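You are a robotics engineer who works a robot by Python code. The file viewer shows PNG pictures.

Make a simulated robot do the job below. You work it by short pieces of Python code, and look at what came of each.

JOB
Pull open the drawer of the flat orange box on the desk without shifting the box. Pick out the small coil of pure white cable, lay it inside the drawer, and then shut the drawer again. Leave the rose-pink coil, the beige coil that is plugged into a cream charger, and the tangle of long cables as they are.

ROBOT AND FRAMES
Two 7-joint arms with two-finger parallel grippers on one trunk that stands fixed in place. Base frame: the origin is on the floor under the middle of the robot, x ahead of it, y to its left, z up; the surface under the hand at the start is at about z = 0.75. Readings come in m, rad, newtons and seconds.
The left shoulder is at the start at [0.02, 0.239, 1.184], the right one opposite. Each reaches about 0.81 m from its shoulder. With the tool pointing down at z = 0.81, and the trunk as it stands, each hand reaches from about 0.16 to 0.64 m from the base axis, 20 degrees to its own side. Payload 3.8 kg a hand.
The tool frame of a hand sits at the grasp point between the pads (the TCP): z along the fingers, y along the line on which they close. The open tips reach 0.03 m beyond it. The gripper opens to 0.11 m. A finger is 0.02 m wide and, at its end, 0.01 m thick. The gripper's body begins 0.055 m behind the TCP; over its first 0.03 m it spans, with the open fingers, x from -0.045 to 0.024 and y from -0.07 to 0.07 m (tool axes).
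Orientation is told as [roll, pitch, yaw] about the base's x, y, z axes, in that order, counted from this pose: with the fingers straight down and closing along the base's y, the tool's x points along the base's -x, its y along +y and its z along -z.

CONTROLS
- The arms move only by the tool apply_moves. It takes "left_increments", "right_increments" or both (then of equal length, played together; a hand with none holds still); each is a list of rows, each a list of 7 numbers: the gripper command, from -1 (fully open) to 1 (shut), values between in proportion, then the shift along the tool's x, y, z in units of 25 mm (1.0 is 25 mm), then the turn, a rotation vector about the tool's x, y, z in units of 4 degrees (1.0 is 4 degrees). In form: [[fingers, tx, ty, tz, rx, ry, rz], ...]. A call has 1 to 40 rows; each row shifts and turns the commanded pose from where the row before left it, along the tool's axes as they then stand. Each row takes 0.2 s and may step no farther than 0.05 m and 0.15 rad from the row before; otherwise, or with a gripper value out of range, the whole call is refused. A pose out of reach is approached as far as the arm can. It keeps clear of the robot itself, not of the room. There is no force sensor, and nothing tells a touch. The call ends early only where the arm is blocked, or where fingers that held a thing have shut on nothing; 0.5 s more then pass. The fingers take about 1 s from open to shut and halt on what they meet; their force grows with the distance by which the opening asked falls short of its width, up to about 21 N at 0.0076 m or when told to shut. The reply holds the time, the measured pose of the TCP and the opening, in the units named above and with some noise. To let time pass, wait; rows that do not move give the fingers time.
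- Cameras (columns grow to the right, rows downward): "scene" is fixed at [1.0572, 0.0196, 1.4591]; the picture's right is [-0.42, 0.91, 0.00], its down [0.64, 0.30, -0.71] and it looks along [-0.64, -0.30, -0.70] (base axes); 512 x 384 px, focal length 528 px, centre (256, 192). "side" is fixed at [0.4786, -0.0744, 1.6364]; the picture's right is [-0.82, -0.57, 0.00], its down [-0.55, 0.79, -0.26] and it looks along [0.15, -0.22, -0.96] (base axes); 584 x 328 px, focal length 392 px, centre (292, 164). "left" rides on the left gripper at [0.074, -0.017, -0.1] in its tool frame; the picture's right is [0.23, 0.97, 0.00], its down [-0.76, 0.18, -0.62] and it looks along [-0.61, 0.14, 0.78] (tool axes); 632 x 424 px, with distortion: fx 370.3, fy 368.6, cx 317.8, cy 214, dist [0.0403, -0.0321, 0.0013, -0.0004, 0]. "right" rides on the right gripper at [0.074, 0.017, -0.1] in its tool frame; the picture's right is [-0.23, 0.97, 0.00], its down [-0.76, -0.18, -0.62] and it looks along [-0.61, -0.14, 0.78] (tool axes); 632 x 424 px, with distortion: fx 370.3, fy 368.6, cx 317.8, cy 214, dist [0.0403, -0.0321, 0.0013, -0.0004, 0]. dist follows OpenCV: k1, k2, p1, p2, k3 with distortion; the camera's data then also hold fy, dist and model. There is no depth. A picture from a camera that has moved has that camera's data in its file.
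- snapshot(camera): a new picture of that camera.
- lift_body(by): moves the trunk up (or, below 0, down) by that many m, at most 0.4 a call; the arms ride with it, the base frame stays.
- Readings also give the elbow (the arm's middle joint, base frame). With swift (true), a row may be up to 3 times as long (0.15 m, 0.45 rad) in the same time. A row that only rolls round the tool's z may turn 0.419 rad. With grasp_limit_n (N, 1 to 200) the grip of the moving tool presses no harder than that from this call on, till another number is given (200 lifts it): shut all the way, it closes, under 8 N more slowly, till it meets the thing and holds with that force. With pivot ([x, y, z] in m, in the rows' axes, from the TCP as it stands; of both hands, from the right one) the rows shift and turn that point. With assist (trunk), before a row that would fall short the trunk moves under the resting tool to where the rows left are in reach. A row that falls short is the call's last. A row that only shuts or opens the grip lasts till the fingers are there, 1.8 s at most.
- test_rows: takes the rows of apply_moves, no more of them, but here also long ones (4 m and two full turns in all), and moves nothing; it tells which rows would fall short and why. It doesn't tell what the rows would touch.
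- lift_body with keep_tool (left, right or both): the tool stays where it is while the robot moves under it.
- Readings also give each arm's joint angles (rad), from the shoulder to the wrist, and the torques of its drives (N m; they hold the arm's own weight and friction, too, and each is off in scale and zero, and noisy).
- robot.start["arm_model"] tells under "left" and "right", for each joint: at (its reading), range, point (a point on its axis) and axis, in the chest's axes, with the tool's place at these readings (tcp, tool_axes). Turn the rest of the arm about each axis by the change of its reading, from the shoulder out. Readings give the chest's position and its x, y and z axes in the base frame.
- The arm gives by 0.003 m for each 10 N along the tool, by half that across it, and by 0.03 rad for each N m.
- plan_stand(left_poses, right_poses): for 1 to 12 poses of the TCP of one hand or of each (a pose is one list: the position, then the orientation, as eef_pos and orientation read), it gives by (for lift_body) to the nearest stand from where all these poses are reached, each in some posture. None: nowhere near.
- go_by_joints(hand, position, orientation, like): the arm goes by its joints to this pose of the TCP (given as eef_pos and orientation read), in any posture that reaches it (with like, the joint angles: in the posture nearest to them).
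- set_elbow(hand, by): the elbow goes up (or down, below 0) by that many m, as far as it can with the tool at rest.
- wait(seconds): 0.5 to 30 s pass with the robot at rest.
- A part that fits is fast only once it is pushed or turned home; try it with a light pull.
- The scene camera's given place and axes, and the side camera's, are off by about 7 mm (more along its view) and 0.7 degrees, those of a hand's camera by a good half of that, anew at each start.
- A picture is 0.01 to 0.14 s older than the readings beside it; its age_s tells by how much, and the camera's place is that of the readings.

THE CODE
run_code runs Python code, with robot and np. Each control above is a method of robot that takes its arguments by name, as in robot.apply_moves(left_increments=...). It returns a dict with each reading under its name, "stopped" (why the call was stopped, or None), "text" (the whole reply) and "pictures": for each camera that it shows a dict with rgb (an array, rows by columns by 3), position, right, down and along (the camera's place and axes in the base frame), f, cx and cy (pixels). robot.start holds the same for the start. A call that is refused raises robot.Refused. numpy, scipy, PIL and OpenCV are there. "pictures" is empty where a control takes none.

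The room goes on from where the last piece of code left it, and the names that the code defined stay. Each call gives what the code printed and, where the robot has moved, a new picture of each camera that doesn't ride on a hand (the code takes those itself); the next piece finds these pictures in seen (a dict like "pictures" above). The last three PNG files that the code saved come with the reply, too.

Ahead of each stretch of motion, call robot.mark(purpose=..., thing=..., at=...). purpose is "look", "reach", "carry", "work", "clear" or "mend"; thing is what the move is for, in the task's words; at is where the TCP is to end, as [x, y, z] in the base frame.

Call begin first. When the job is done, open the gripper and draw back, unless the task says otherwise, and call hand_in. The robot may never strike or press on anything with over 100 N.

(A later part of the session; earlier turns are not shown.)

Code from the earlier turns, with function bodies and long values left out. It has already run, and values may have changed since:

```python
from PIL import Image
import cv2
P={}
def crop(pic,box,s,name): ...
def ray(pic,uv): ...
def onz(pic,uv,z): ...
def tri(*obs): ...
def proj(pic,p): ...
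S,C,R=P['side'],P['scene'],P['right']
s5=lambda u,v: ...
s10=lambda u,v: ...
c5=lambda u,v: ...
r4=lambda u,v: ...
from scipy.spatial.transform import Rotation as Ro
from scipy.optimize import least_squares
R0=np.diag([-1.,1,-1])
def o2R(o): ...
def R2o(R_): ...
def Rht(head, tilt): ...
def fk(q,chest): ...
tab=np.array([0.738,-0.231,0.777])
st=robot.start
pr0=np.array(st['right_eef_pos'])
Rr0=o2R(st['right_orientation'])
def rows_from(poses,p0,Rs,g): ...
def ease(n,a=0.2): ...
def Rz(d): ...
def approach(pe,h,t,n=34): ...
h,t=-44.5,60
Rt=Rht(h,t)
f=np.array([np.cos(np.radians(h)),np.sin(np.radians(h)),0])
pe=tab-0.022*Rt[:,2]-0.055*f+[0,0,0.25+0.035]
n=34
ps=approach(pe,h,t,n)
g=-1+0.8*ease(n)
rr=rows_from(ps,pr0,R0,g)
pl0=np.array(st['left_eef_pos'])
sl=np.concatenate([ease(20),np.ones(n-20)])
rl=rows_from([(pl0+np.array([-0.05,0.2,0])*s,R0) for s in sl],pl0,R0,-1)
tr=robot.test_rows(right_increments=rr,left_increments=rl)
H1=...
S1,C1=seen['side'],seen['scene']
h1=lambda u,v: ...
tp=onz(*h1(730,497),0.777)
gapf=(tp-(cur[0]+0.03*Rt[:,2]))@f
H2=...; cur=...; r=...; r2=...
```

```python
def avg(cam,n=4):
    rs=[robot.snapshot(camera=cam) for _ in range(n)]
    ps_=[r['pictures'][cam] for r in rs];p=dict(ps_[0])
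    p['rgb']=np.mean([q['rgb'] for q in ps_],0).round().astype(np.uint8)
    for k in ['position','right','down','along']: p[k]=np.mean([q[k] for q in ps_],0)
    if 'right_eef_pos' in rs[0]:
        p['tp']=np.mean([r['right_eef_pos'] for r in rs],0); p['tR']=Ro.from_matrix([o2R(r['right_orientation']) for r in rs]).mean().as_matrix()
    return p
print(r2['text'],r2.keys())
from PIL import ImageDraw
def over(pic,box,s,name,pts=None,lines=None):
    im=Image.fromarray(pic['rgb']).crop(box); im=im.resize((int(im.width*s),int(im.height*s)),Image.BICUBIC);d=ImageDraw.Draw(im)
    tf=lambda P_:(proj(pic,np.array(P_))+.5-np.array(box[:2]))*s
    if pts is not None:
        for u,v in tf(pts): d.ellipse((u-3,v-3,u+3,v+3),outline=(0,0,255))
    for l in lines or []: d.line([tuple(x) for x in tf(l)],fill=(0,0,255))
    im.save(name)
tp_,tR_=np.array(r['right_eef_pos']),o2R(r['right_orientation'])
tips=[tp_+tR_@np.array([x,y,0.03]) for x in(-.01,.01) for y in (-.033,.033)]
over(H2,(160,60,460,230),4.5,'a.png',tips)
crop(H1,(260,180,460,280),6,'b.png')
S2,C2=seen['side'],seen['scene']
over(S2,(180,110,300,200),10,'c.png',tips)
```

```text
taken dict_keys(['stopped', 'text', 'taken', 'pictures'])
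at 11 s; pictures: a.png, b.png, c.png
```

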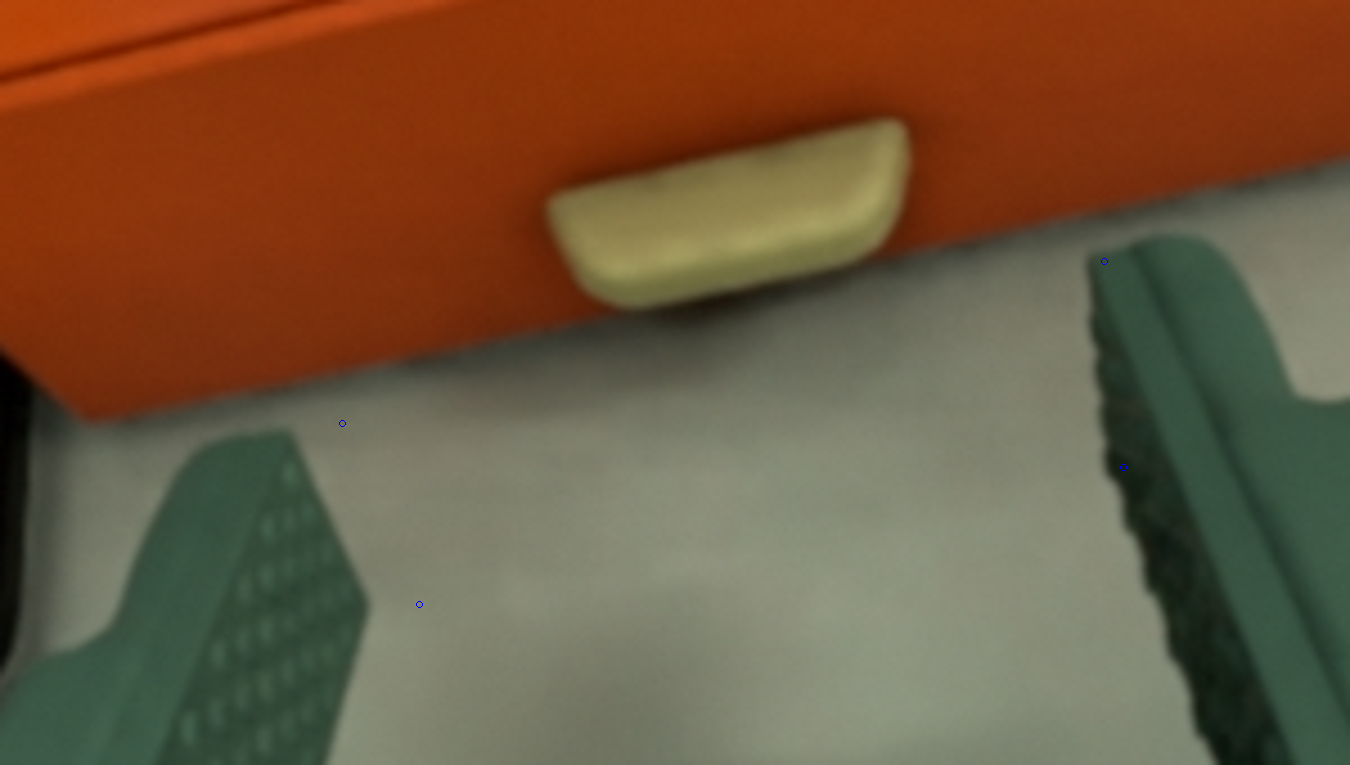

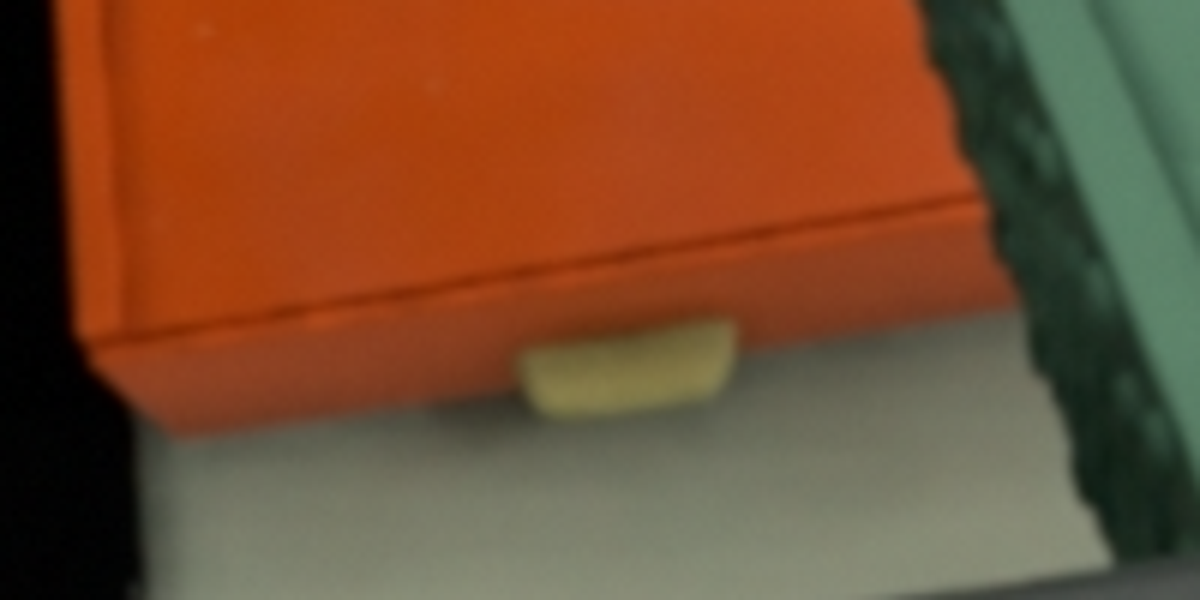

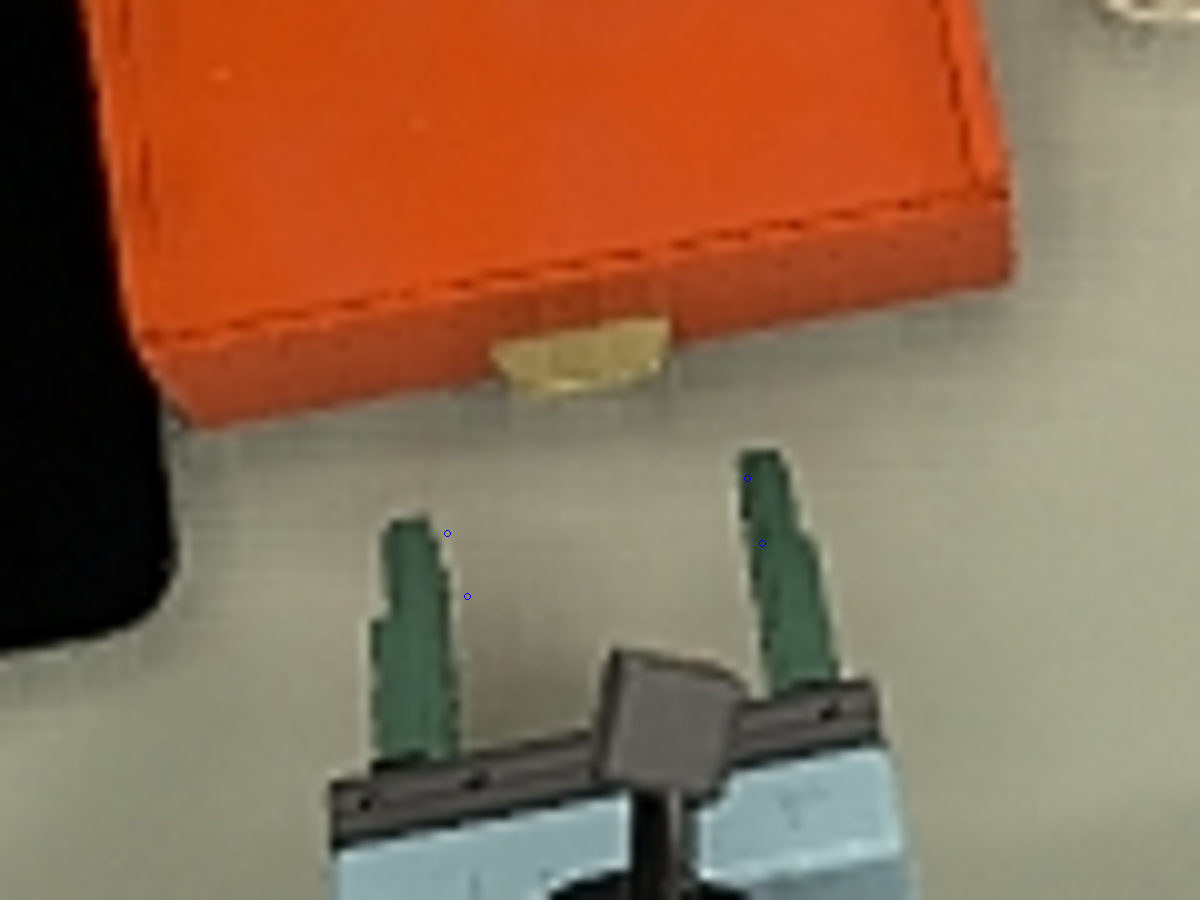

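```python
for p_,k in [(S,0),(S1,0),(S2,0),(C,1),(C1,1),(C2,1),(R,2),(H1,2),(H2,2)]: p_['cid']=k
h2=lambda u,v:(H2,(u/2-.5,v/2-.5)); h2z=lambda u,v:(H2,(160+u/4.5-.5,60+v/4.5-.5)); h1z=lambda u,v:(H1,(260+u/6-.5,180+v/6-.5))
OBS=dict(
 frtop=[s10(1005,200),c5(826,366),r4(848,378)],
 frbot=[s10(1015,283),r4(815,250),h2(1031,165)],
 fltop=[s10(140,357),h1z(88,354),h2(225,186)],
 flbot=[s10(198,432),h1z(178,440),h2z(88,423)],
 brtop=[s5(523,126),c5(76,564),h1(838,89)],
 bltop=[s5(111,195),h1(529,164)],
 speck=[s10(222,74),c5(778,757),h1z(205,31),h2(285,93)],
 tabR=[s10(670,319),c5(912,632),r4(1035,402),h1z(738,320),h2z(905,117)],
 tabL=[s10(492,345),r4(1134,456),h1z(518,354),h2z(546,198)],
 bcoil=[s5(823,455),c5(628,248),r4(408,192),h1(1099,343)],
 usb=[s5(765,342),c5(450,332),r4(354,352),h1(1034,256)],
 mic=[s5(738,300),c5(374,372),r4(333,408),h1(1008,224)],
 gold=[s5(765,226),c5(250,360),r4(232,453),h1(1023,171)],
)
T2=(tp_,tR_);T0=(pr0,Rr0);T1=(np.array([0.6847,-0.1788,1.0736]),o2R([0.005,1.047,2.366]))
# (obs, toolpose, sx, sy, gap)
FO=[(h2z(290,428),T2,1,-1,.0661),(h2z(370,603),T2,-1,-1,.0661),(h2z(1088,257),T2,1,1,.0661),(h2z(1106,465),T2,-1,1,.0661),
    (s10(428,514),T2,1,-1,.0661),(s10(738,453),T2,1,1,.0661),
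    ((R,(466,102)),T0,1,1,.11),((R,(465,150)),T0,-1,1,.11),((R,(171,166)),T0,1,-1,.11),((R,(192,205)),T0,-1,-1,.11)]
def corr(pic,x):
    c=x[6*pic['cid']:6*pic['cid']+6]; M=np.stack([pic['right'],pic['down'],pic['along']],1)
    M2=M@Ro.from_rotvec(c[3:]).as_matrix(); q=dict(pic); q['position']=pic['position']+M@c[:3]
    q['right'],q['down'],q['along']=M2.T; return q
def BA():
    names=list(OBS); x0=np.concatenate([np.zeros(21)]+[tri(*OBS[k])[0] for k in names])
    def res(x):
        out=[x[:18]/np.array([.005,.005,.009,.009,.009,.009]*2+[.003,.003,.004,.005,.005,.005]),x[18:21]/[.001,.001,.002]]
        for i,k in enumerate(names):
            for pic,uv in OBS[k]: out.append((proj(corr(pic,x),x[21+3*i:24+3*i])[0]-uv)/(0.5 if pic['cid']<2 else 1.2))
        for (pic,uv),(p,Rr),sx,sy,gp in FO:
            out.append((proj(corr(pic,x),p+Rr@np.array([sx*(.01+x[18]),sy*(gp/2+x[19]),.03+x[20]]))[0]-uv)/(0.7 if pic['cid']<2 else 1.0))
        return np.concatenate(out)
    so=least_squares(res,x0,x_scale=0.01);x=so.x
    print('rms',np.sqrt(np.mean(so.fun**2)),np.abs(so.fun).max());print(x[:18].reshape(3,6),x[18:21])
    return x,{k:x[21+3*i:24+3*i] for i,k in enumerate(names)}
X,PT=BA()
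for k,v in PT.items(): print(k,v)
for a,b in [('frtop','fltop'),('frbot','flbot'),('brtop','bltop'),('frtop','brtop'),('fltop','bltop'),('tabR','tabL')]:
    d=PT[b]-PT[a];print(a,b,np.linalg.norm(d),np.degrees(np.arctan2(d[1],d[0])))
```

```text
rms 4.19022596182292 22.867781021443747
[[-0.0015  0.0089 -0.001   0.0085  0.0012 -0.0117]
 [ 0.0211  0.0408 -0.0682  0.037  -0.0184 -0.0266]
 [ 0.0083 -0.0039  0.0094 -0.0032 -0.0412  0.0039]] [-0.0005  0.0007  0.0048]
frtop [ 0.6856 -0.3146  0.7791]
frbot [ 0.6765 -0.3162  0.7391]
fltop [ 0.815  -0.1724  0.8058]
flbot [ 0.8149 -0.171   0.7483]
brtop [ 0.8529 -0.4864  0.7672]
bltop [ 0.9645 -0.3174  0.8194]
speck [ 0.8316 -0.218   0.8053]
tabR [ 0.7415 -0.2567  0.7506]
tabL [ 0.7658 -0.2264  0.7652]
bcoil [ 0.6358 -0.4412  0.7194]
usb [ 0.6969 -0.4774  0.7168]
mic [ 0.7228 -0.4918  0.7142]
gold [ 0.7375 -0.5373  0.7112]
frtop fltop 0.1940829954313222 47.69928506745504
frbot flbot 0.200799599963879 46.366511235637695
brtop bltop 0.20913853566666243 56.56569322579709
frtop brtop 0.24004515752306485 -45.76951179946295
fltop bltop 0.2086441188128827 -44.12519060741821
tabR tabL 0.04147897421225854 51.34717740974759
at 11 s; pictures: none, as the robot has not moved
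```

```python
OBS['speck']=[s10(222,74),h1z(205,31),h2(285,93)]
OBS['speck2']=[s10(415,125),c5(778,757),h1z(432,87)]
X,PT=BA()
for k,v in PT.items(): print(k,v,[np.round(proj(corr(p_,X),v)[0]-uv,1) for p_,uv in OBS[k]])
for a,b in [('frtop','fltop'),('frbot','flbot'),('brtop','bltop'),('frtop','brtop'),('fltop','bltop'),('tabR','tabL')]:
    d=PT[b]-PT[a];print(a,b,np.linalg.norm(d),np.degrees(np.arctan2(d[1],d[0])))
```

```text
rms 2.5006659376176117 12.083836295829945
[[ 0.0056 -0.0057 -0.0068 -0.0128 -0.0047  0.0014]
 [ 0.0013 -0.0015  0.0043 -0.0002 -0.0022 -0.0092]
 [ 0.0047 -0.0032  0.0094 -0.0075 -0.0179  0.0044]] [-0.0006 -0.      0.0023]
frtop [ 0.6737 -0.3107  0.8026] [array([-0. , -0.4]), array([-0.2, -0.1]), array([ 1.2, -1.3])]
frbot [ 0.6723 -0.3099  0.7473] [array([ 0.1, -0.3]), array([ 0.5, -0.1]), array([0. , 0.2])]
fltop [ 0.812  -0.1723  0.8047] [array([ 0.8, -1.6]), array([0.8, 0.1]), array([-1.3,  1.8])]
flbot [ 0.8116 -0.171   0.7471] [array([ 0.7, -1.2]), array([ 0.3, -0.3]), array([-1.2,  2. ])]
brtop [ 0.8265 -0.4632  0.8069] [array([0.4, 0.3]), array([-0.1, -0.1]), array([-1.4, -0.1])]
bltop [ 0.9702 -0.3247  0.8018] [array([ 0.5, -0.3]), array([-1.6,  0.9])]
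speck [ 0.8516 -0.219   0.782 ] [array([-5.9,  4.9]), array([-11.8,  10.9]), array([ 14.5, -12.3])]
tabR [ 0.7276 -0.2516  0.7742] [array([ 0.5, -0.9]), array([-0.5, -0.4]), array([1.5, 0.8]), array([ 0.2, -0.3]), array([-0.8,  2. ])]
tabL [ 0.7572 -0.2226  0.7748] [array([ 0.6, -0.7]), array([0.7, 0.4]), array([ 0.2, -0.5]), array([-0.6,  0.9])]
bcoil [ 0.6255 -0.4286  0.7425] [array([0.2, 0.2]), array([0.4, 0.1]), array([-0.7,  0.4]), array([-0.6, -1.4])]
usb [ 0.6823 -0.461   0.7443] [array([0.1, 0.5]), array([-0.,  0.]), array([-0.1,  0.1]), array([-0.1, -1.3])]
mic [ 0.7062 -0.4738  0.7435] [array([0.5, 0.3]), array([-0.1,  0.1]), array([1. , 0.1]), array([-0.2, -0.9])]
gold [ 0.7191 -0.5154  0.7417] [array([0. , 0.5]), array([-0.1,  0.1]), array([ 0.4, -0.5]), array([ 0.3, -1.7])]
speck2 [ 0.7922 -0.2488  0.8088] [array([ 0.6, -0.6]), array([0.6, 0.2]), array([-0.7, -1. ])]
frtop fltop 0.1956235052851054 45.021364477187674
frbot flbot 0.19668437954931606 44.92470387725052
brtop bltop 0.19964930963664068 43.93262656947851
frtop brtop 0.2158977070754723 -44.95993589367582
fltop bltop 0.2197028306086505 -43.933427408529894
tabR tabL 0.04144141485284949 44.45646407347349
at 11 s; pictures: none, as the robot has not moved
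```

```python
OBS['speck']=[s10(222,74),h1z(205,31)]
X,PT=BA()
for k,v in PT.items(): print(k,v,[np.round(proj(corr(p_,X),v)[0]-uv,1).tolist() for p_,uv in OBS[k]])
for a,b in [('frtop','fltop'),('frbot','flbot'),('brtop','bltop'),('frtop','brtop'),('fltop','bltop'),('tabR','tabL')]:
    d=PT[b]-PT[a];print(a,b,np.linalg.norm(d),np.degrees(np.arctan2(d[1],d[0])))
f=np.array([1,-1,0])/2**.5;u=np.array([1,1,0])/2**.5;up=np.array([0,0,1.])
def ortho(pic,c,w,hh,res,name=None,grid=0.01):
    # up in the picture = into the box (f), right = -u
    a=(np.arange(int(w/res))+.5)*res-w/2;b=(np.arange(int(hh/res))+.5)*res-hh/2
    A,B=np.meshgrid(a,b);Q=c+A[...,None]*(-u)+B[...,None]*(-f)
    uv=proj(corr(pic,X),Q.reshape(-1,3)).reshape(*A.shape,2).astype(np.float32)
    im=cv2.remap(pic['rgb'],uv[...,0],uv[...,1],cv2.INTER_CUBIC)
    if grid:
        for i in range(-30,31):
            for j in range(-30,31):
                cv2.circle(im,(int((w/2+i*grid)/res),int((hh/2+j*grid)/res)),4 if i==j==0 else 1,(0,0,255),-1)
    if name: Image.fromarray(im).save(name)
    return im
root=(PT['tabR']+PT['tabL'])/2;print(root, ((PT['frbot']+PT['flbot'])/2-root)@np.stack([f,u,up],1),((PT['frtop']+PT['fltop'])/2-root)@np.stack([f,u,up],1))
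Image.fromarray(np.vstack([np.hstack([ortho(p_,root,.07,.05,.0001) for p_ in pp]) for pp in [(H2,H1),(R,S)]])).save('a.png')
```

```text
rms 0.8963467010979231 3.561899910759962
[[ 0.0017  0.0008  0.0017 -0.006   0.0005  0.0092]
 [ 0.0015 -0.001   0.0033  0.0046  0.0017 -0.0026]
 [ 0.0038 -0.0006  0.0063 -0.0036 -0.012  -0.    ]] [-0.0005  0.0002 -0.0007]
frtop [ 0.6708 -0.309   0.8072] [[-0.1, -0.2], [-0.3, -0.1], [1.1, -1.3]]
frbot [ 0.6702 -0.3085  0.7503] [[-0.3, -0.0], [-0.2, -0.4], [0.2, -0.1]]
fltop [ 0.8083 -0.1709  0.8077] [[-0.2, -0.3], [0.4, 0.9], [0.0, -0.0]]
flbot [ 0.8078 -0.1704  0.7507] [[0.0, -0.1], [-0.0, 0.1], [-0.0, 0.0]]
brtop [ 0.8219 -0.4621  0.8113] [[0.0, -0.2], [-0.0, -0.1], [-0.3, 0.6]]
bltop [ 0.9613 -0.3237  0.8102] [[0.0, -0.0], [-0.0, 0.0]]
speck [ 0.8357 -0.2347  0.803 ] [[-0.1, 0.1], [0.2, -0.3]]
tabR [ 0.7248 -0.2501  0.7777] [[-0.1, -0.2], [-0.3, -0.1], [0.8, 0.7], [-0.7, 0.4], [0.6, 0.6]]
tabL [ 0.7543 -0.2211  0.7779] [[-0.1, 0.3], [-0.3, 0.2], [-0.7, 0.2], [0.5, -0.3]]
bcoil [ 0.6224 -0.4259  0.7493] [[0.3, 0.0], [0.2, 0.0], [-0.5, 0.5], [-0.8, -0.3]]
usb [ 0.6786 -0.4582  0.751 ] [[-0.1, 0.3], [-0.1, -0.0], [-0.4, 0.3], [-0.1, -0.1]]
mic [ 0.7023 -0.471   0.7502] [[0.2, 0.0], [-0.0, 0.0], [0.3, 0.4], [-0.1, 0.2]]
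gold [ 0.7149 -0.5123  0.7488] [[-0.3, 0.2], [0.0, 0.0], [-0.4, -0.2], [0.5, -0.6]]
speck2 [ 0.7888 -0.2489  0.8113] [[0.3, -0.3], [0.4, 0.2], [-0.0, -1.1]]
frtop fltop 0.19488062768371486 45.09441757429448
frbot flbot 0.19493537081563345 45.115555530132056
brtop bltop 0.19643932938821343 44.79642202340352
frtop brtop 0.21515750394036434 -45.37285628335189
fltop bltop 0.21614766035790622 -44.958800705683856
tabR tabL 0.04139578826510785 44.48502739297019
[ 0.7396 -0.2356  0.7778] [ 0.0023 -0.0031 -0.0273] [ 0.003  -0.0031  0.0297]
at 11 s; pictures: a.png
```

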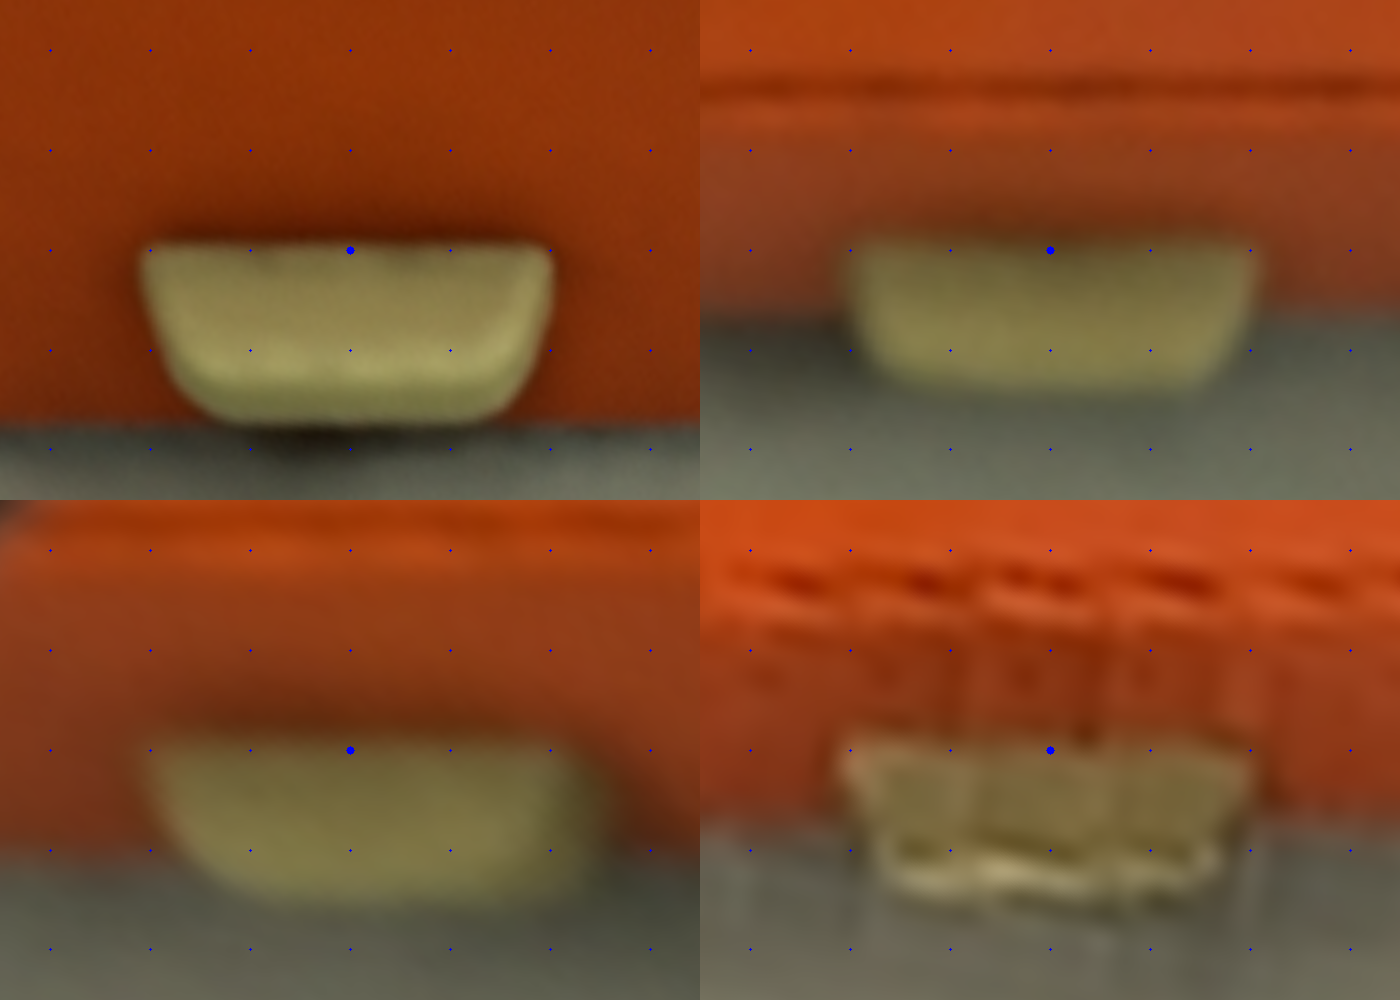

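```python
Mc=np.stack([P['right'][k] for k in ['right','down','along']],1)
Mt=np.array([[-0.2265,0.974,0],[-0.7615,-0.1777,-0.6233],[-0.6072,-0.1410,0.782]]).T
U_,_,V_=np.linalg.svd(Mt);Mt=U_@V_
def toolpose(pic):
    M=np.stack([pic[k] for k in ['right','down','along']],1);Rr=Ro.from_matrix(M@Mt.T).as_matrix()
    return pic['position']-Rr@np.array([0.074,0.017,-0.0995]),Rr
for p_,T in [(R,T0),(H1,T1),(H2,T2)]:
    print(T[1].T@(p_['position']-T[0]),toolpose(p_)[0],R2o(toolpose(p_)[1]))
for i in range(3):
    q=robot.snapshot(camera='right')['pictures']['right'];print(toolpose(q)[0],R2o(toolpose(q)[1]))
from scipy.spatial.transform import Slerp
def line(a,b,n,e=0.3):
    sl=Slerp([0,1],Ro.from_matrix([a[1],b[1]]))
    return [(a[0]+(b[0]-a[0])*s,sl(min(s,1)).as_matrix()) for s in ease(n,e)]
Rt=Rht(-45,60)
corner=root+[0,0,-0.0015]-0.0003*f
pg=corner-Rt@np.array([0.0095,0,0.0295]);print('grasp',pg)
cur=(tp_.copy(),tR_.copy())
def go(ps,g,**kw):
    global cur,last
    rows=rows_from(ps,cur[0],cur[1],g)
    tr=robot.test_rows(right_increments=rows)
    if 'every row' not in tr['text']: raise Exception(tr['text'])
    last=robot.apply_moves(right_increments=rows,**kw);cur=(ps[-1][0].copy(),ps[-1][1].copy())
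    print('stopped',last['stopped'],'t',last['time'],'cmd',cur[0],R2o(cur[1]))
    for k in ['right_eef_pos','right_orientation','right_finger_gap','right_joint angles','right_joint torques','right_elbow']: print(' ',k,last[k])
    return last
def hand(name=None):
    p_=robot.snapshot(camera='right')['pictures']['right'];p_['cid']=2
    if name: crop(p_,(0,0,632,424),2,name)
    return p_
robot.mark(purpose='reach',thing='drawer of the flat orange box',at=list(map(float,pg)))
go(line(cur,(pg,Rt),8),np.linspace(-0.2,0.0,8))
H3=hand('a.png');T3=(np.array(last['right_eef_pos']),o2R(last['right_orientation']));g3=last['right_finger_gap']
crop(H3,(210,70,430,210),6,'b.png')
```

```text
[ 0.0737  0.017  -0.0993] [ 0.4473 -0.3754  1.0224] [0.0011 0.0002 0.0001]
[ 0.0711  0.0177 -0.0982] [ 0.6842 -0.1788  1.0704] [0.0014 1.0467 2.3655]
[ 0.073   0.015  -0.0988] [ 0.6857 -0.1781  0.8217] [0.0009 1.0467 2.365 ]
[ 0.6857 -0.1781  0.8217] [0.0009 1.0467 2.365 ]
[ 0.6857 -0.1781  0.8217] [0.0009 1.0467 2.365 ]
[ 0.6857 -0.1781  0.8217] [0.0009 1.0467 2.365 ]
grasp [ 0.7179 -0.214   0.7828]
stopped None t 13.0 cmd [ 0.7179 -0.214   0.7828] [0.     1.0472 2.3562]
  right_eef_pos [0.7192, -0.2139, 0.7834]
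  right_orientation [-0.007, 1.05, 2.348]
  right_finger_gap 0.0541
  right_joint angles [1.513, 0.098, -1.691, 0.703, -2.574, 1.353, 1.595]
  right_joint torques [16.98, 1.4, 4.32, -1.95, -0.86, -0.05, 0.03]
  right_elbow [0.3412, -0.2399, 0.9147]
at 13 s; pictures: scene, side, a.png, b.png
```

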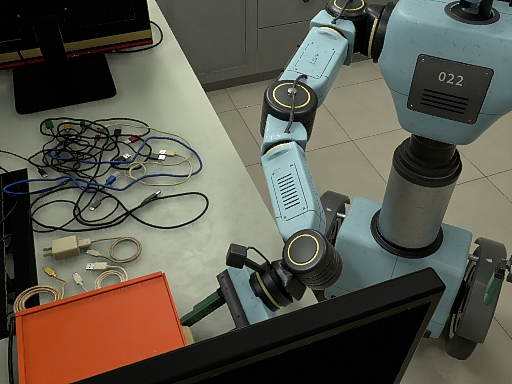

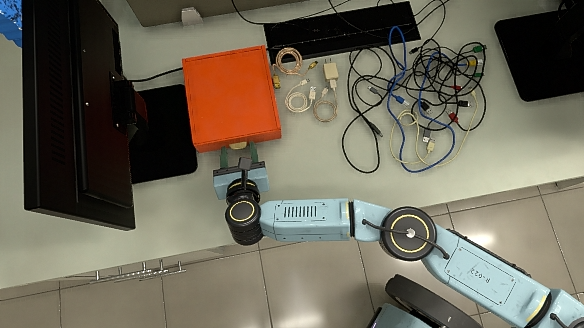

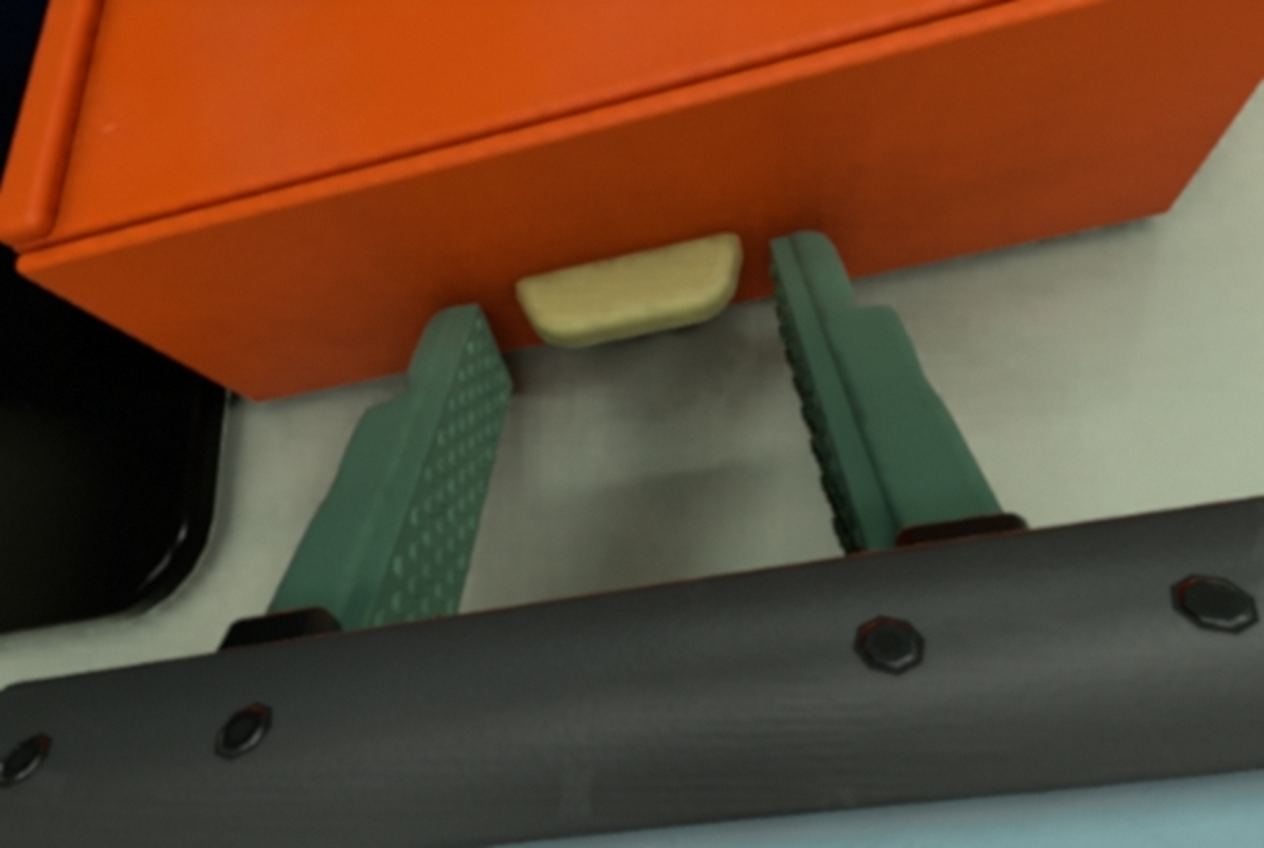

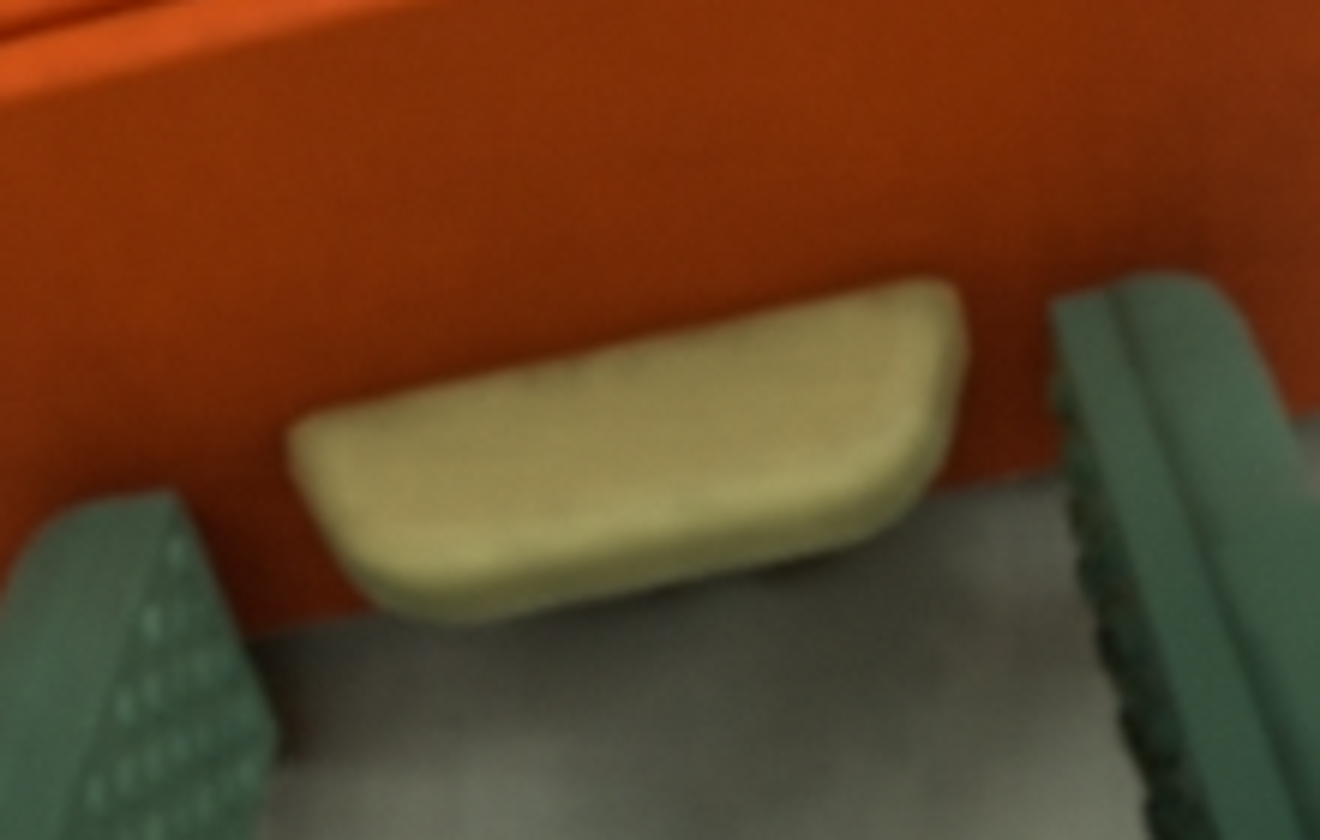

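```python
def toolpose(pic):
    M=np.stack([pic[k] for k in ['right','down','along']],1);Rr=Ro.from_matrix(M@Mt.T).as_matrix()
    return pic['position']-Rr@np.array([0.074,0.017,-0.1]),Rr
h3=lambda u,v:(H3,(u/2-.5,v/2-.5)); h3z=lambda u,v:(H3,(210+u/6-.5,70+v/6-.5))
OBS['frbot'].append(h3(1169,212));OBS['flbot'].append(h3(256,403));OBS['fltop'].append(h3(16,264))
OBS['tabR'].append(h3z(958,278));OBS['tabL'].append(h3z(284,424))
OBS['speck3']=[h2(285,93),h3(109,127)]
T0,T2,T3=toolpose(R),toolpose(H2),toolpose(H3)
FO=[(h2z(290,428),T2,1,-1,.0661),(h2z(370,603),T2,-1,-1,.0661),(h2z(1088,257),T2,1,1,.0661),(h2z(1106,465),T2,-1,1,.0661),
    (s10(428,514),T2,1,-1,.0661),(s10(738,453),T2,1,1,.0661),
    ((R,(466,102)),T0,1,1,.11),((R,(465,150)),T0,-1,1,.11),((R,(171,166)),T0,1,-1,.11),((R,(192,205)),T0,-1,-1,.11),
    (h3z(174,488),T3,1,-1,.0545),(h3z(278,735),T3,-1,-1,.0545),(h3z(1051,303),T3,1,1,.0545)]
X,PT=BA()
for k,v in PT.items(): print(k,v,[np.round(proj(corr(p_,X),v)[0]-uv,1).tolist() for p_,uv in OBS[k]])
for a,b in [('frtop','fltop'),('frbot','flbot'),('brtop','bltop'),('frtop','brtop'),('fltop','bltop'),('tabR','tabL')]:
    d=PT[b]-PT[a];print(a,b,np.linalg.norm(d),np.degrees(np.arctan2(d[1],d[0])))
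root=(PT['tabR']+PT['tabL'])/2;B=np.stack([f,u,up],1)
print(T3[0],R2o(T3[1]))
print('finger corner rel root',(T3[0]+T3[1]@np.array([.01+X[18],0,.03+X[20]])-root)@B)
print('face',((PT['frbot']+PT['flbot'])/2-root)@B,((PT['frtop']+PT['fltop'])/2-root)@B)
cc=np.array([0.69,-0.42,0.753])
Image.fromarray(np.vstack([np.hstack([ortho(p_,cc,.2,.16,.0003) for p_ in pp]) for pp in [(C,H1),(R,S)]])).save('a.png')
```

```text
rms 0.6461826467200649 2.119928286310786
[[ 0.001   0.002  -0.0057 -0.0058  0.0013  0.0126]
 [ 0.002  -0.0012 -0.0003  0.0047  0.0026  0.0011]
 [ 0.0026  0.0022  0.0042  0.0035 -0.0106  0.0018]] [-0.0004  0.0006 -0.003 ]
frtop [ 0.6706 -0.3089  0.8074] [[-0.1, -0.3], [-0.3, -0.1], [1.3, -1.4]]
frbot [ 0.6691 -0.3081  0.7519] [[-0.0, 0.0], [0.4, -0.1], [1.6, -1.7], [-1.1, 1.2]]
fltop [ 0.8093 -0.1699  0.809 ] [[-0.2, -0.3], [-0.3, 0.8], [0.0, -2.3], [0.3, 1.6]]
flbot [ 0.8091 -0.1695  0.751 ] [[-0.0, -0.1], [-0.7, 0.3], [0.1, -1.1], [0.2, 0.8]]
brtop [ 0.822  -0.463   0.8124] [[0.0, -0.1], [-0.1, -0.1], [-0.4, 0.9]]
bltop [ 0.9631 -0.3245  0.8109] [[0.1, -0.0], [-0.2, 0.1]]
speck [ 0.8392 -0.2355  0.7984] [[-0.0, 0.0], [0.1, -0.1]]
tabR [ 0.7252 -0.25    0.7779] [[0.0, -0.4], [-0.3, -0.0], [0.8, 1.0], [-0.7, 0.2], [1.0, -1.1], [-0.2, 1.6]]
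tabL [ 0.7556 -0.2207  0.7776] [[-0.2, 0.1], [-0.3, 0.6], [-1.2, -0.0], [0.6, -1.6], [0.2, 1.3]]
bcoil [ 0.6215 -0.4264  0.7493] [[0.3, -0.1], [0.2, -0.0], [-0.5, 0.5], [-0.8, -0.1]]
usb [ 0.6779 -0.459   0.7511] [[-0.1, 0.3], [-0.0, -0.0], [-0.7, 0.5], [-0.1, 0.2]]
mic [ 0.7016 -0.472   0.7503] [[0.2, 0.0], [-0.0, 0.0], [0.0, 0.7], [-0.1, 0.6]]
gold [ 0.7142 -0.5135  0.749 ] [[-0.3, 0.2], [0.1, 0.0], [-0.9, 0.3], [0.4, -0.1]]
speck2 [ 0.7895 -0.2487  0.8119] [[0.4, -0.3], [0.5, 0.2], [-0.2, -1.3]]
speck3 [ 0.8161 -0.197   0.81  ] [[-0.4, -2.2], [0.3, 1.6]]
frtop fltop 0.1963792916641524 45.05894910653959
frbot flbot 0.19702338268131941 44.71338077186581
brtop bltop 0.19773572664634975 44.46693716847136
frtop brtop 0.21607937075064726 -45.51429329258906
fltop bltop 0.21806410139615814 -45.15505005324087
tabR tabL 0.04220576328012913 43.934476218722075
[ 0.7205 -0.2133  0.7813] [-0.0093  1.0496  2.3448]
finger corner rel root [-0.0014  0.0014 -0.0015]
face [ 0.0015 -0.0033 -0.0263] [ 0.0025 -0.0032  0.0305]
at 13 s; pictures: a.png
```

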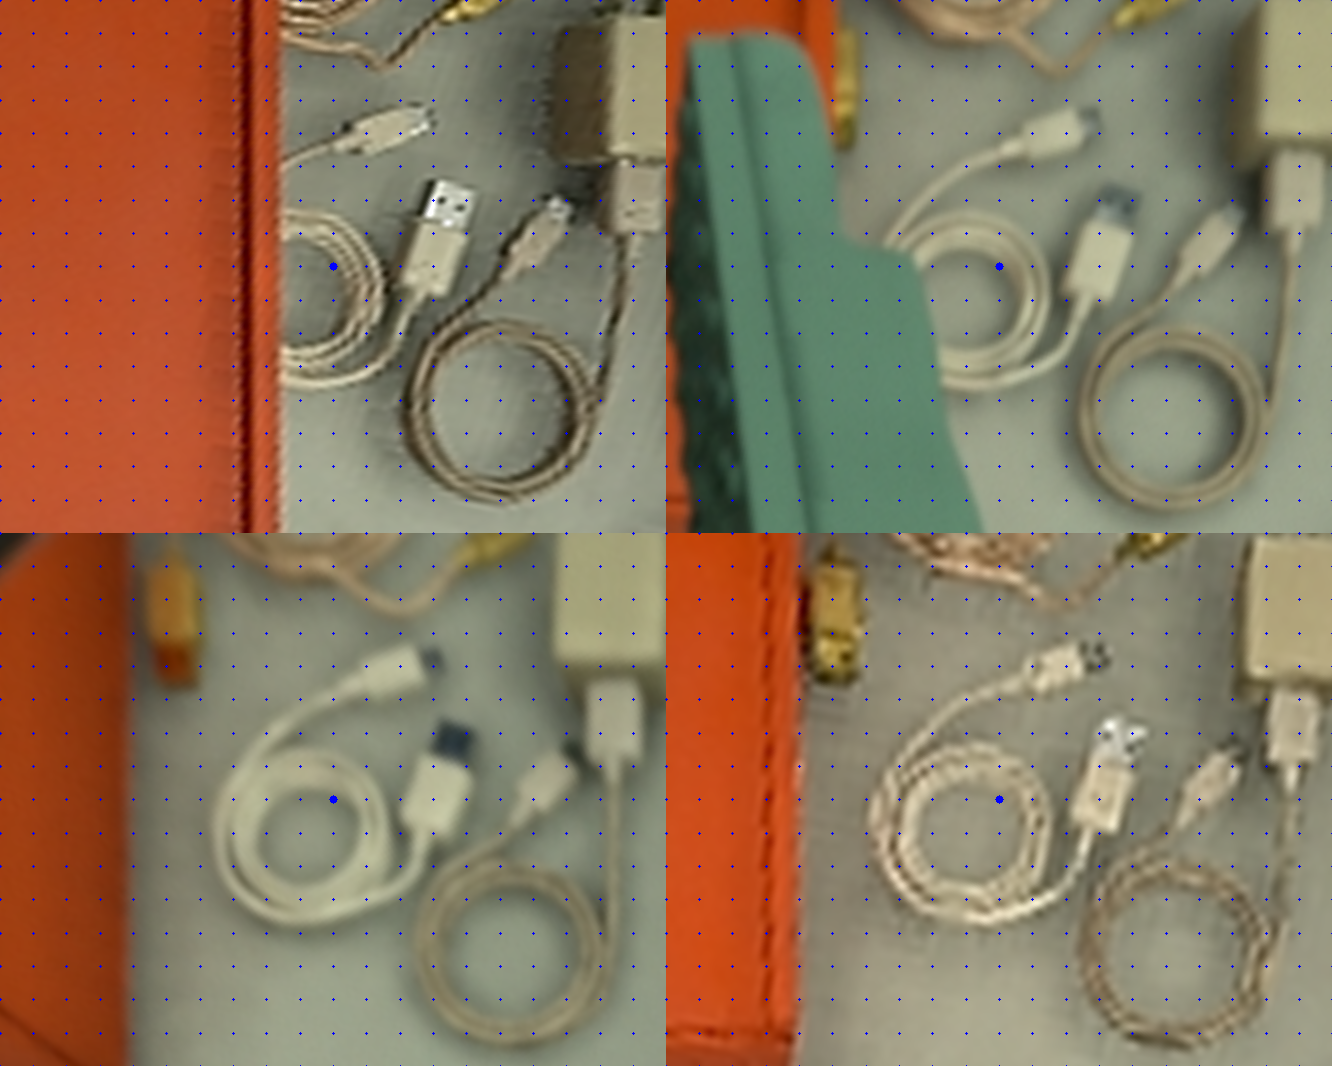

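```python
pg2=cur[0]-0.001*u+0.0008*f
robot.mark(purpose='work',thing='drawer of the flat orange box',at=list(map(float,pg2-0.115*f)))
go([(pg2,Rt),(pg2,Rt)],[0.12,1])
if 0.03<last['right_finger_gap']<0.045:
    go(line(cur,(pg2-0.015*f,Rt),4),1)
H4=hand('a.png')
S4=robot.snapshot(camera='side')['pictures']['side'];S4['cid']=0
C4=robot.snapshot(camera='scene')['pictures']['scene'];C4['cid']=1
def shift(a,b,box):
    A=cv2.cvtColor(a['rgb'],cv2.COLOR_RGB2LAB)[box[1]:box[3],box[0]:box[2],1].astype(np.float32)
    Bb=cv2.cvtColor(b['rgb'],cv2.COLOR_RGB2LAB)[box[1]:box[3],box[0]:box[2],1].astype(np.float32)
    W=np.eye(2,3,dtype=np.float32)
    try: return cv2.findTransformECC(A,Bb,W,cv2.MOTION_TRANSLATION)[1][:,2]
    except Exception as e: return None
def boxcheck(s_): print('box px shift: back left',shift(S,s_,(172,48,200,72)),'back right',shift(S,s_,(245,36,272,60)))
boxcheck(S4)
crop(S4,(160,20,400,190),5,'b.png')
```

```text
stopped None t 14.1 cmd [ 0.7178 -0.2152  0.7828] [0.     1.0472 2.3562]
  right_eef_pos [0.7189, -0.2138, 0.7827]
  right_orientation [-0.009, 1.047, 2.35]
  right_finger_gap 0.0418
  right_joint angles [1.513, 0.105, -1.691, 0.716, -2.574, 1.356, 1.597]
  right_joint torques [17.21, 1.55, 4.52, -2.1, -0.96, 0.09, 0.02]
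  right_elbow [0.3435, -0.2422, 0.9124]
stopped stopped in row 4 (right hand): the held thing left the tool; the commanded pose is now the measured one t 15.2 cmd [ 0.7072 -0.2046  0.7828] [0.     1.0472 2.3562]
  right_eef_pos [0.7083, -0.2055, 0.7805]
  right_orientation [-0.01, 1.051, 2.344]
  right_finger_gap 0.0001
  right_joint angles [1.517, 0.126, -1.695, 0.803, -2.581, 1.408, 1.637]
  right_joint torques [16.75, 1.31, 4.28, -1.84, -0.86, 0.17, 0.04]
  right_elbow [0.3433, -0.2495, 0.915]
box px shift: back left [-0.5277 -1.7573] back right [-0.4068 -1.8696]
at 15 s; pictures: scene, side, a.png, b.png
```

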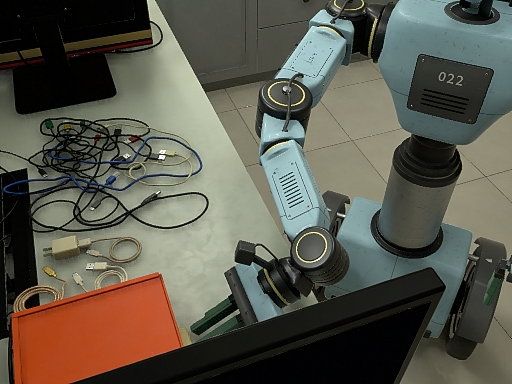

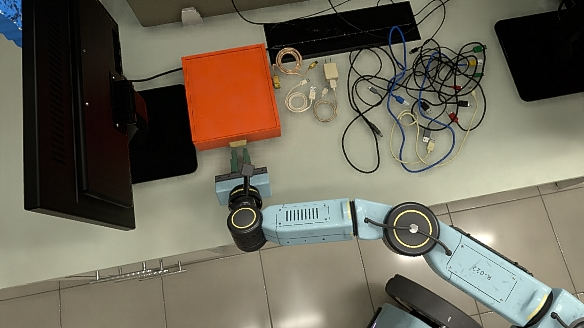

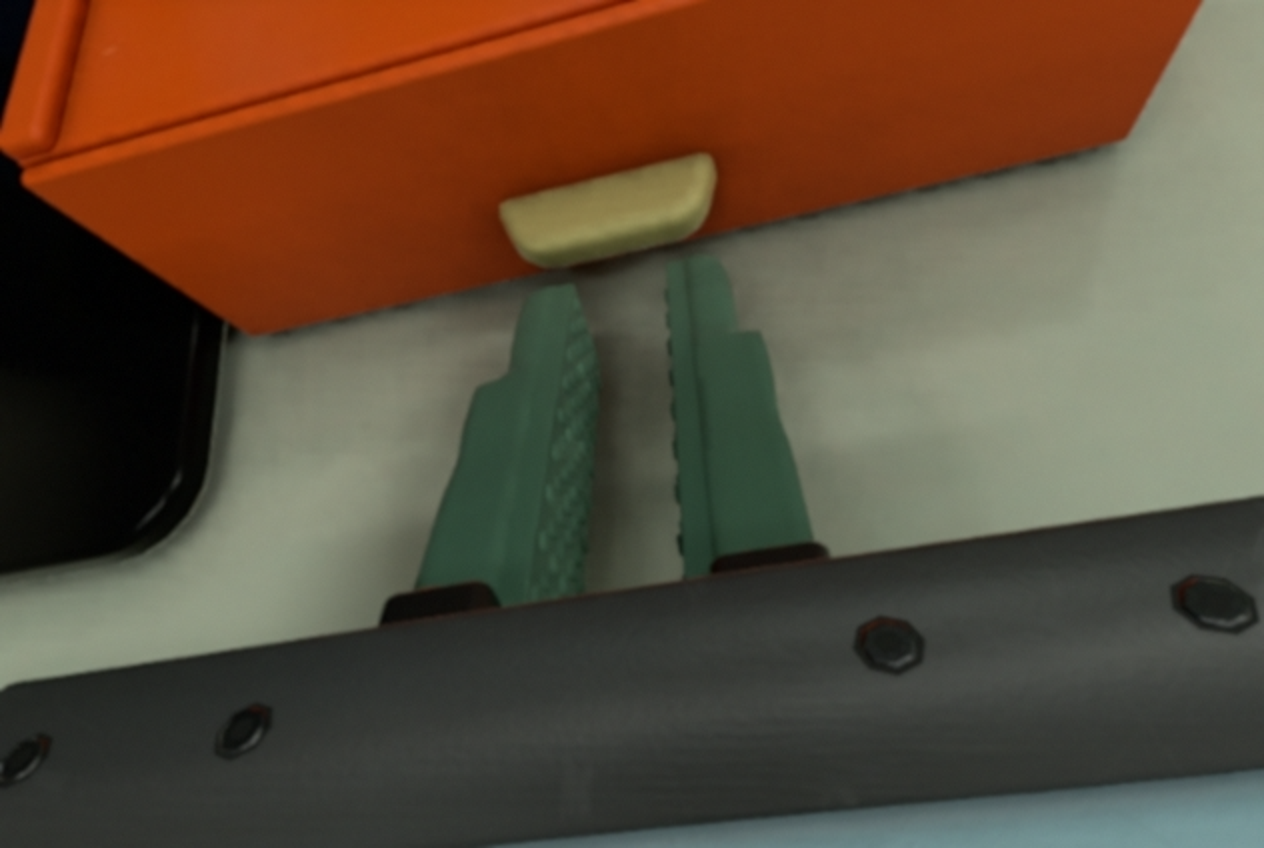

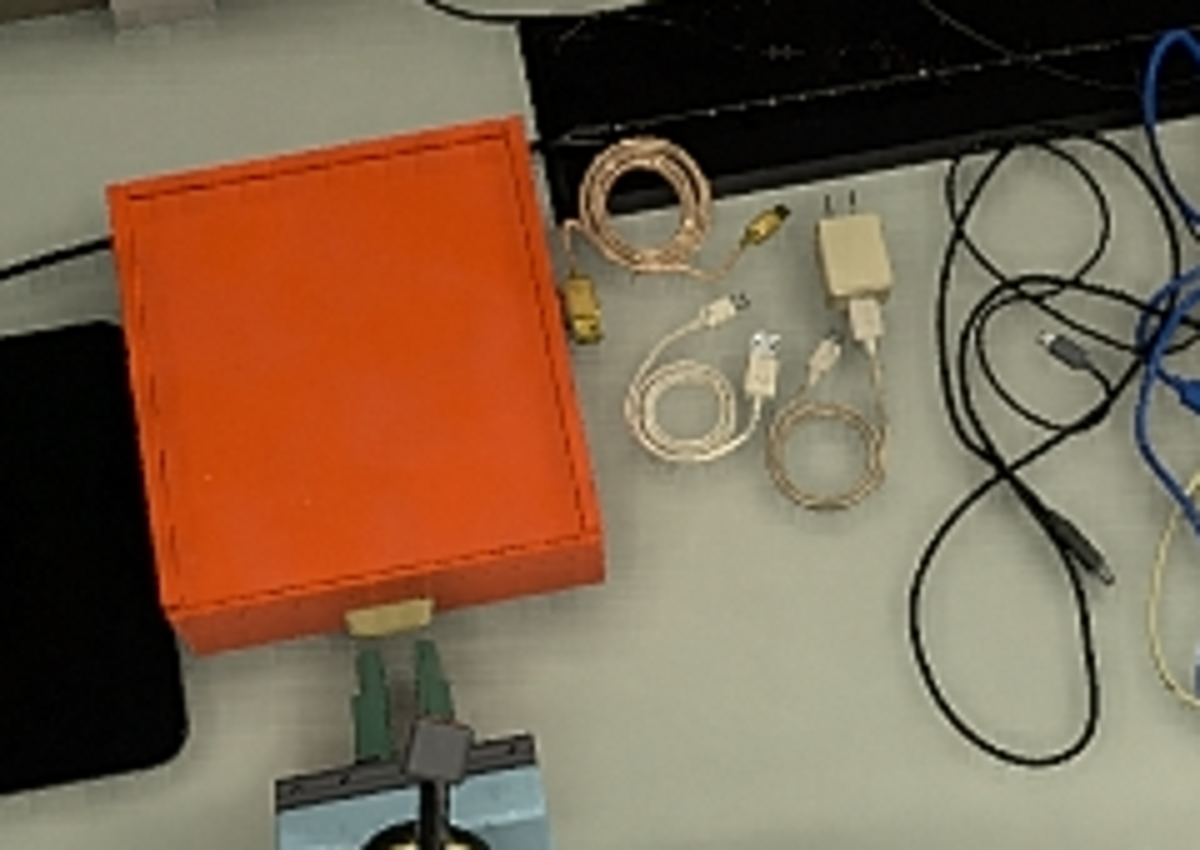

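```python
print(last['text'])
cur=(np.array(last['right_eef_pos']),o2R(last['right_orientation']))
robot.mark(purpose='mend',thing='drawer of the flat orange box',at=list(map(float,pg+0.007*f-[0,0,0.002])))
go([cur],0.04)
H5=hand('a.png');crop(H5,(210,50,430,210),6,'b.png');T5=toolpose(H5);print(T5[0],R2o(T5[1]),toolpose(H4)[0])
S5=robot.snapshot(camera='side')['pictures']['side'];S5['cid']=0;boxcheck(S5)
```

```text
time: 15.2
left_eef_pos: [0.4381, 0.2264, 0.7491]
left_orientation: [0.0, 0.001, -0.001]
left_finger_gap: 0.11
left_joint angles: [1.541, 0.852, -1.518, 1.857, -1.581, 1.604, -2.136]
left_joint torques: [11.99, 0.0, 8.58, 0.94, -0.27, 0.16, 0.08]
left_elbow: [0.2548, 0.4609, 0.9291]
right_eef_pos: [0.7083, -0.2055, 0.7805]
right_orientation: [-0.01, 1.051, 2.344]
right_finger_gap: 0.0001
right_joint angles: [1.517, 0.126, -1.695, 0.803, -2.581, 1.408, 1.637]
right_joint torques: [16.75, 1.31, 4.28, -1.84, -0.86, 0.17, 0.04]
right_elbow: [0.3433, -0.2495, 0.915]
right joints allow a turn about the tool's z of: [1.396, -4.712]
trunk travel left (down, up): [-0.032, 0.538]
chest position: [-0.0002, 0.0011, 0.9359]
chest axes: [[1.0, 0.0, 0.0], [0.0, 1.0, 0.0], [0.0, 0.0, 1.0]]
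stopped in row 4 (right hand): the held thing left the tool; the commanded pose is now the measured one
stopped None t 15.9 cmd [ 0.7083 -0.2055  0.7805] [-0.01   1.051  2.344]
  right_eef_pos [0.7083, -0.2053, 0.7804]
  right_orientation [-0.01, 1.051, 2.344]
  right_finger_gap 0.053
  right_joint angles [1.517, 0.126, -1.695, 0.803, -2.581, 1.408, 1.637]
  right_joint torques [17.02, 2.03, 4.56, -1.25, -0.87, 0.05, 0.06]
  right_elbow [0.3433, -0.2495, 0.915]
[ 0.7081 -0.2043  0.7793] [-0.012   1.0503  2.3464] [ 0.7082 -0.2044  0.7795]
box px shift: back left [-0.5069 -1.7711] back right [-0.4118 -1.8757]
at 16 s; pictures: scene, side, a.png, b.png
```

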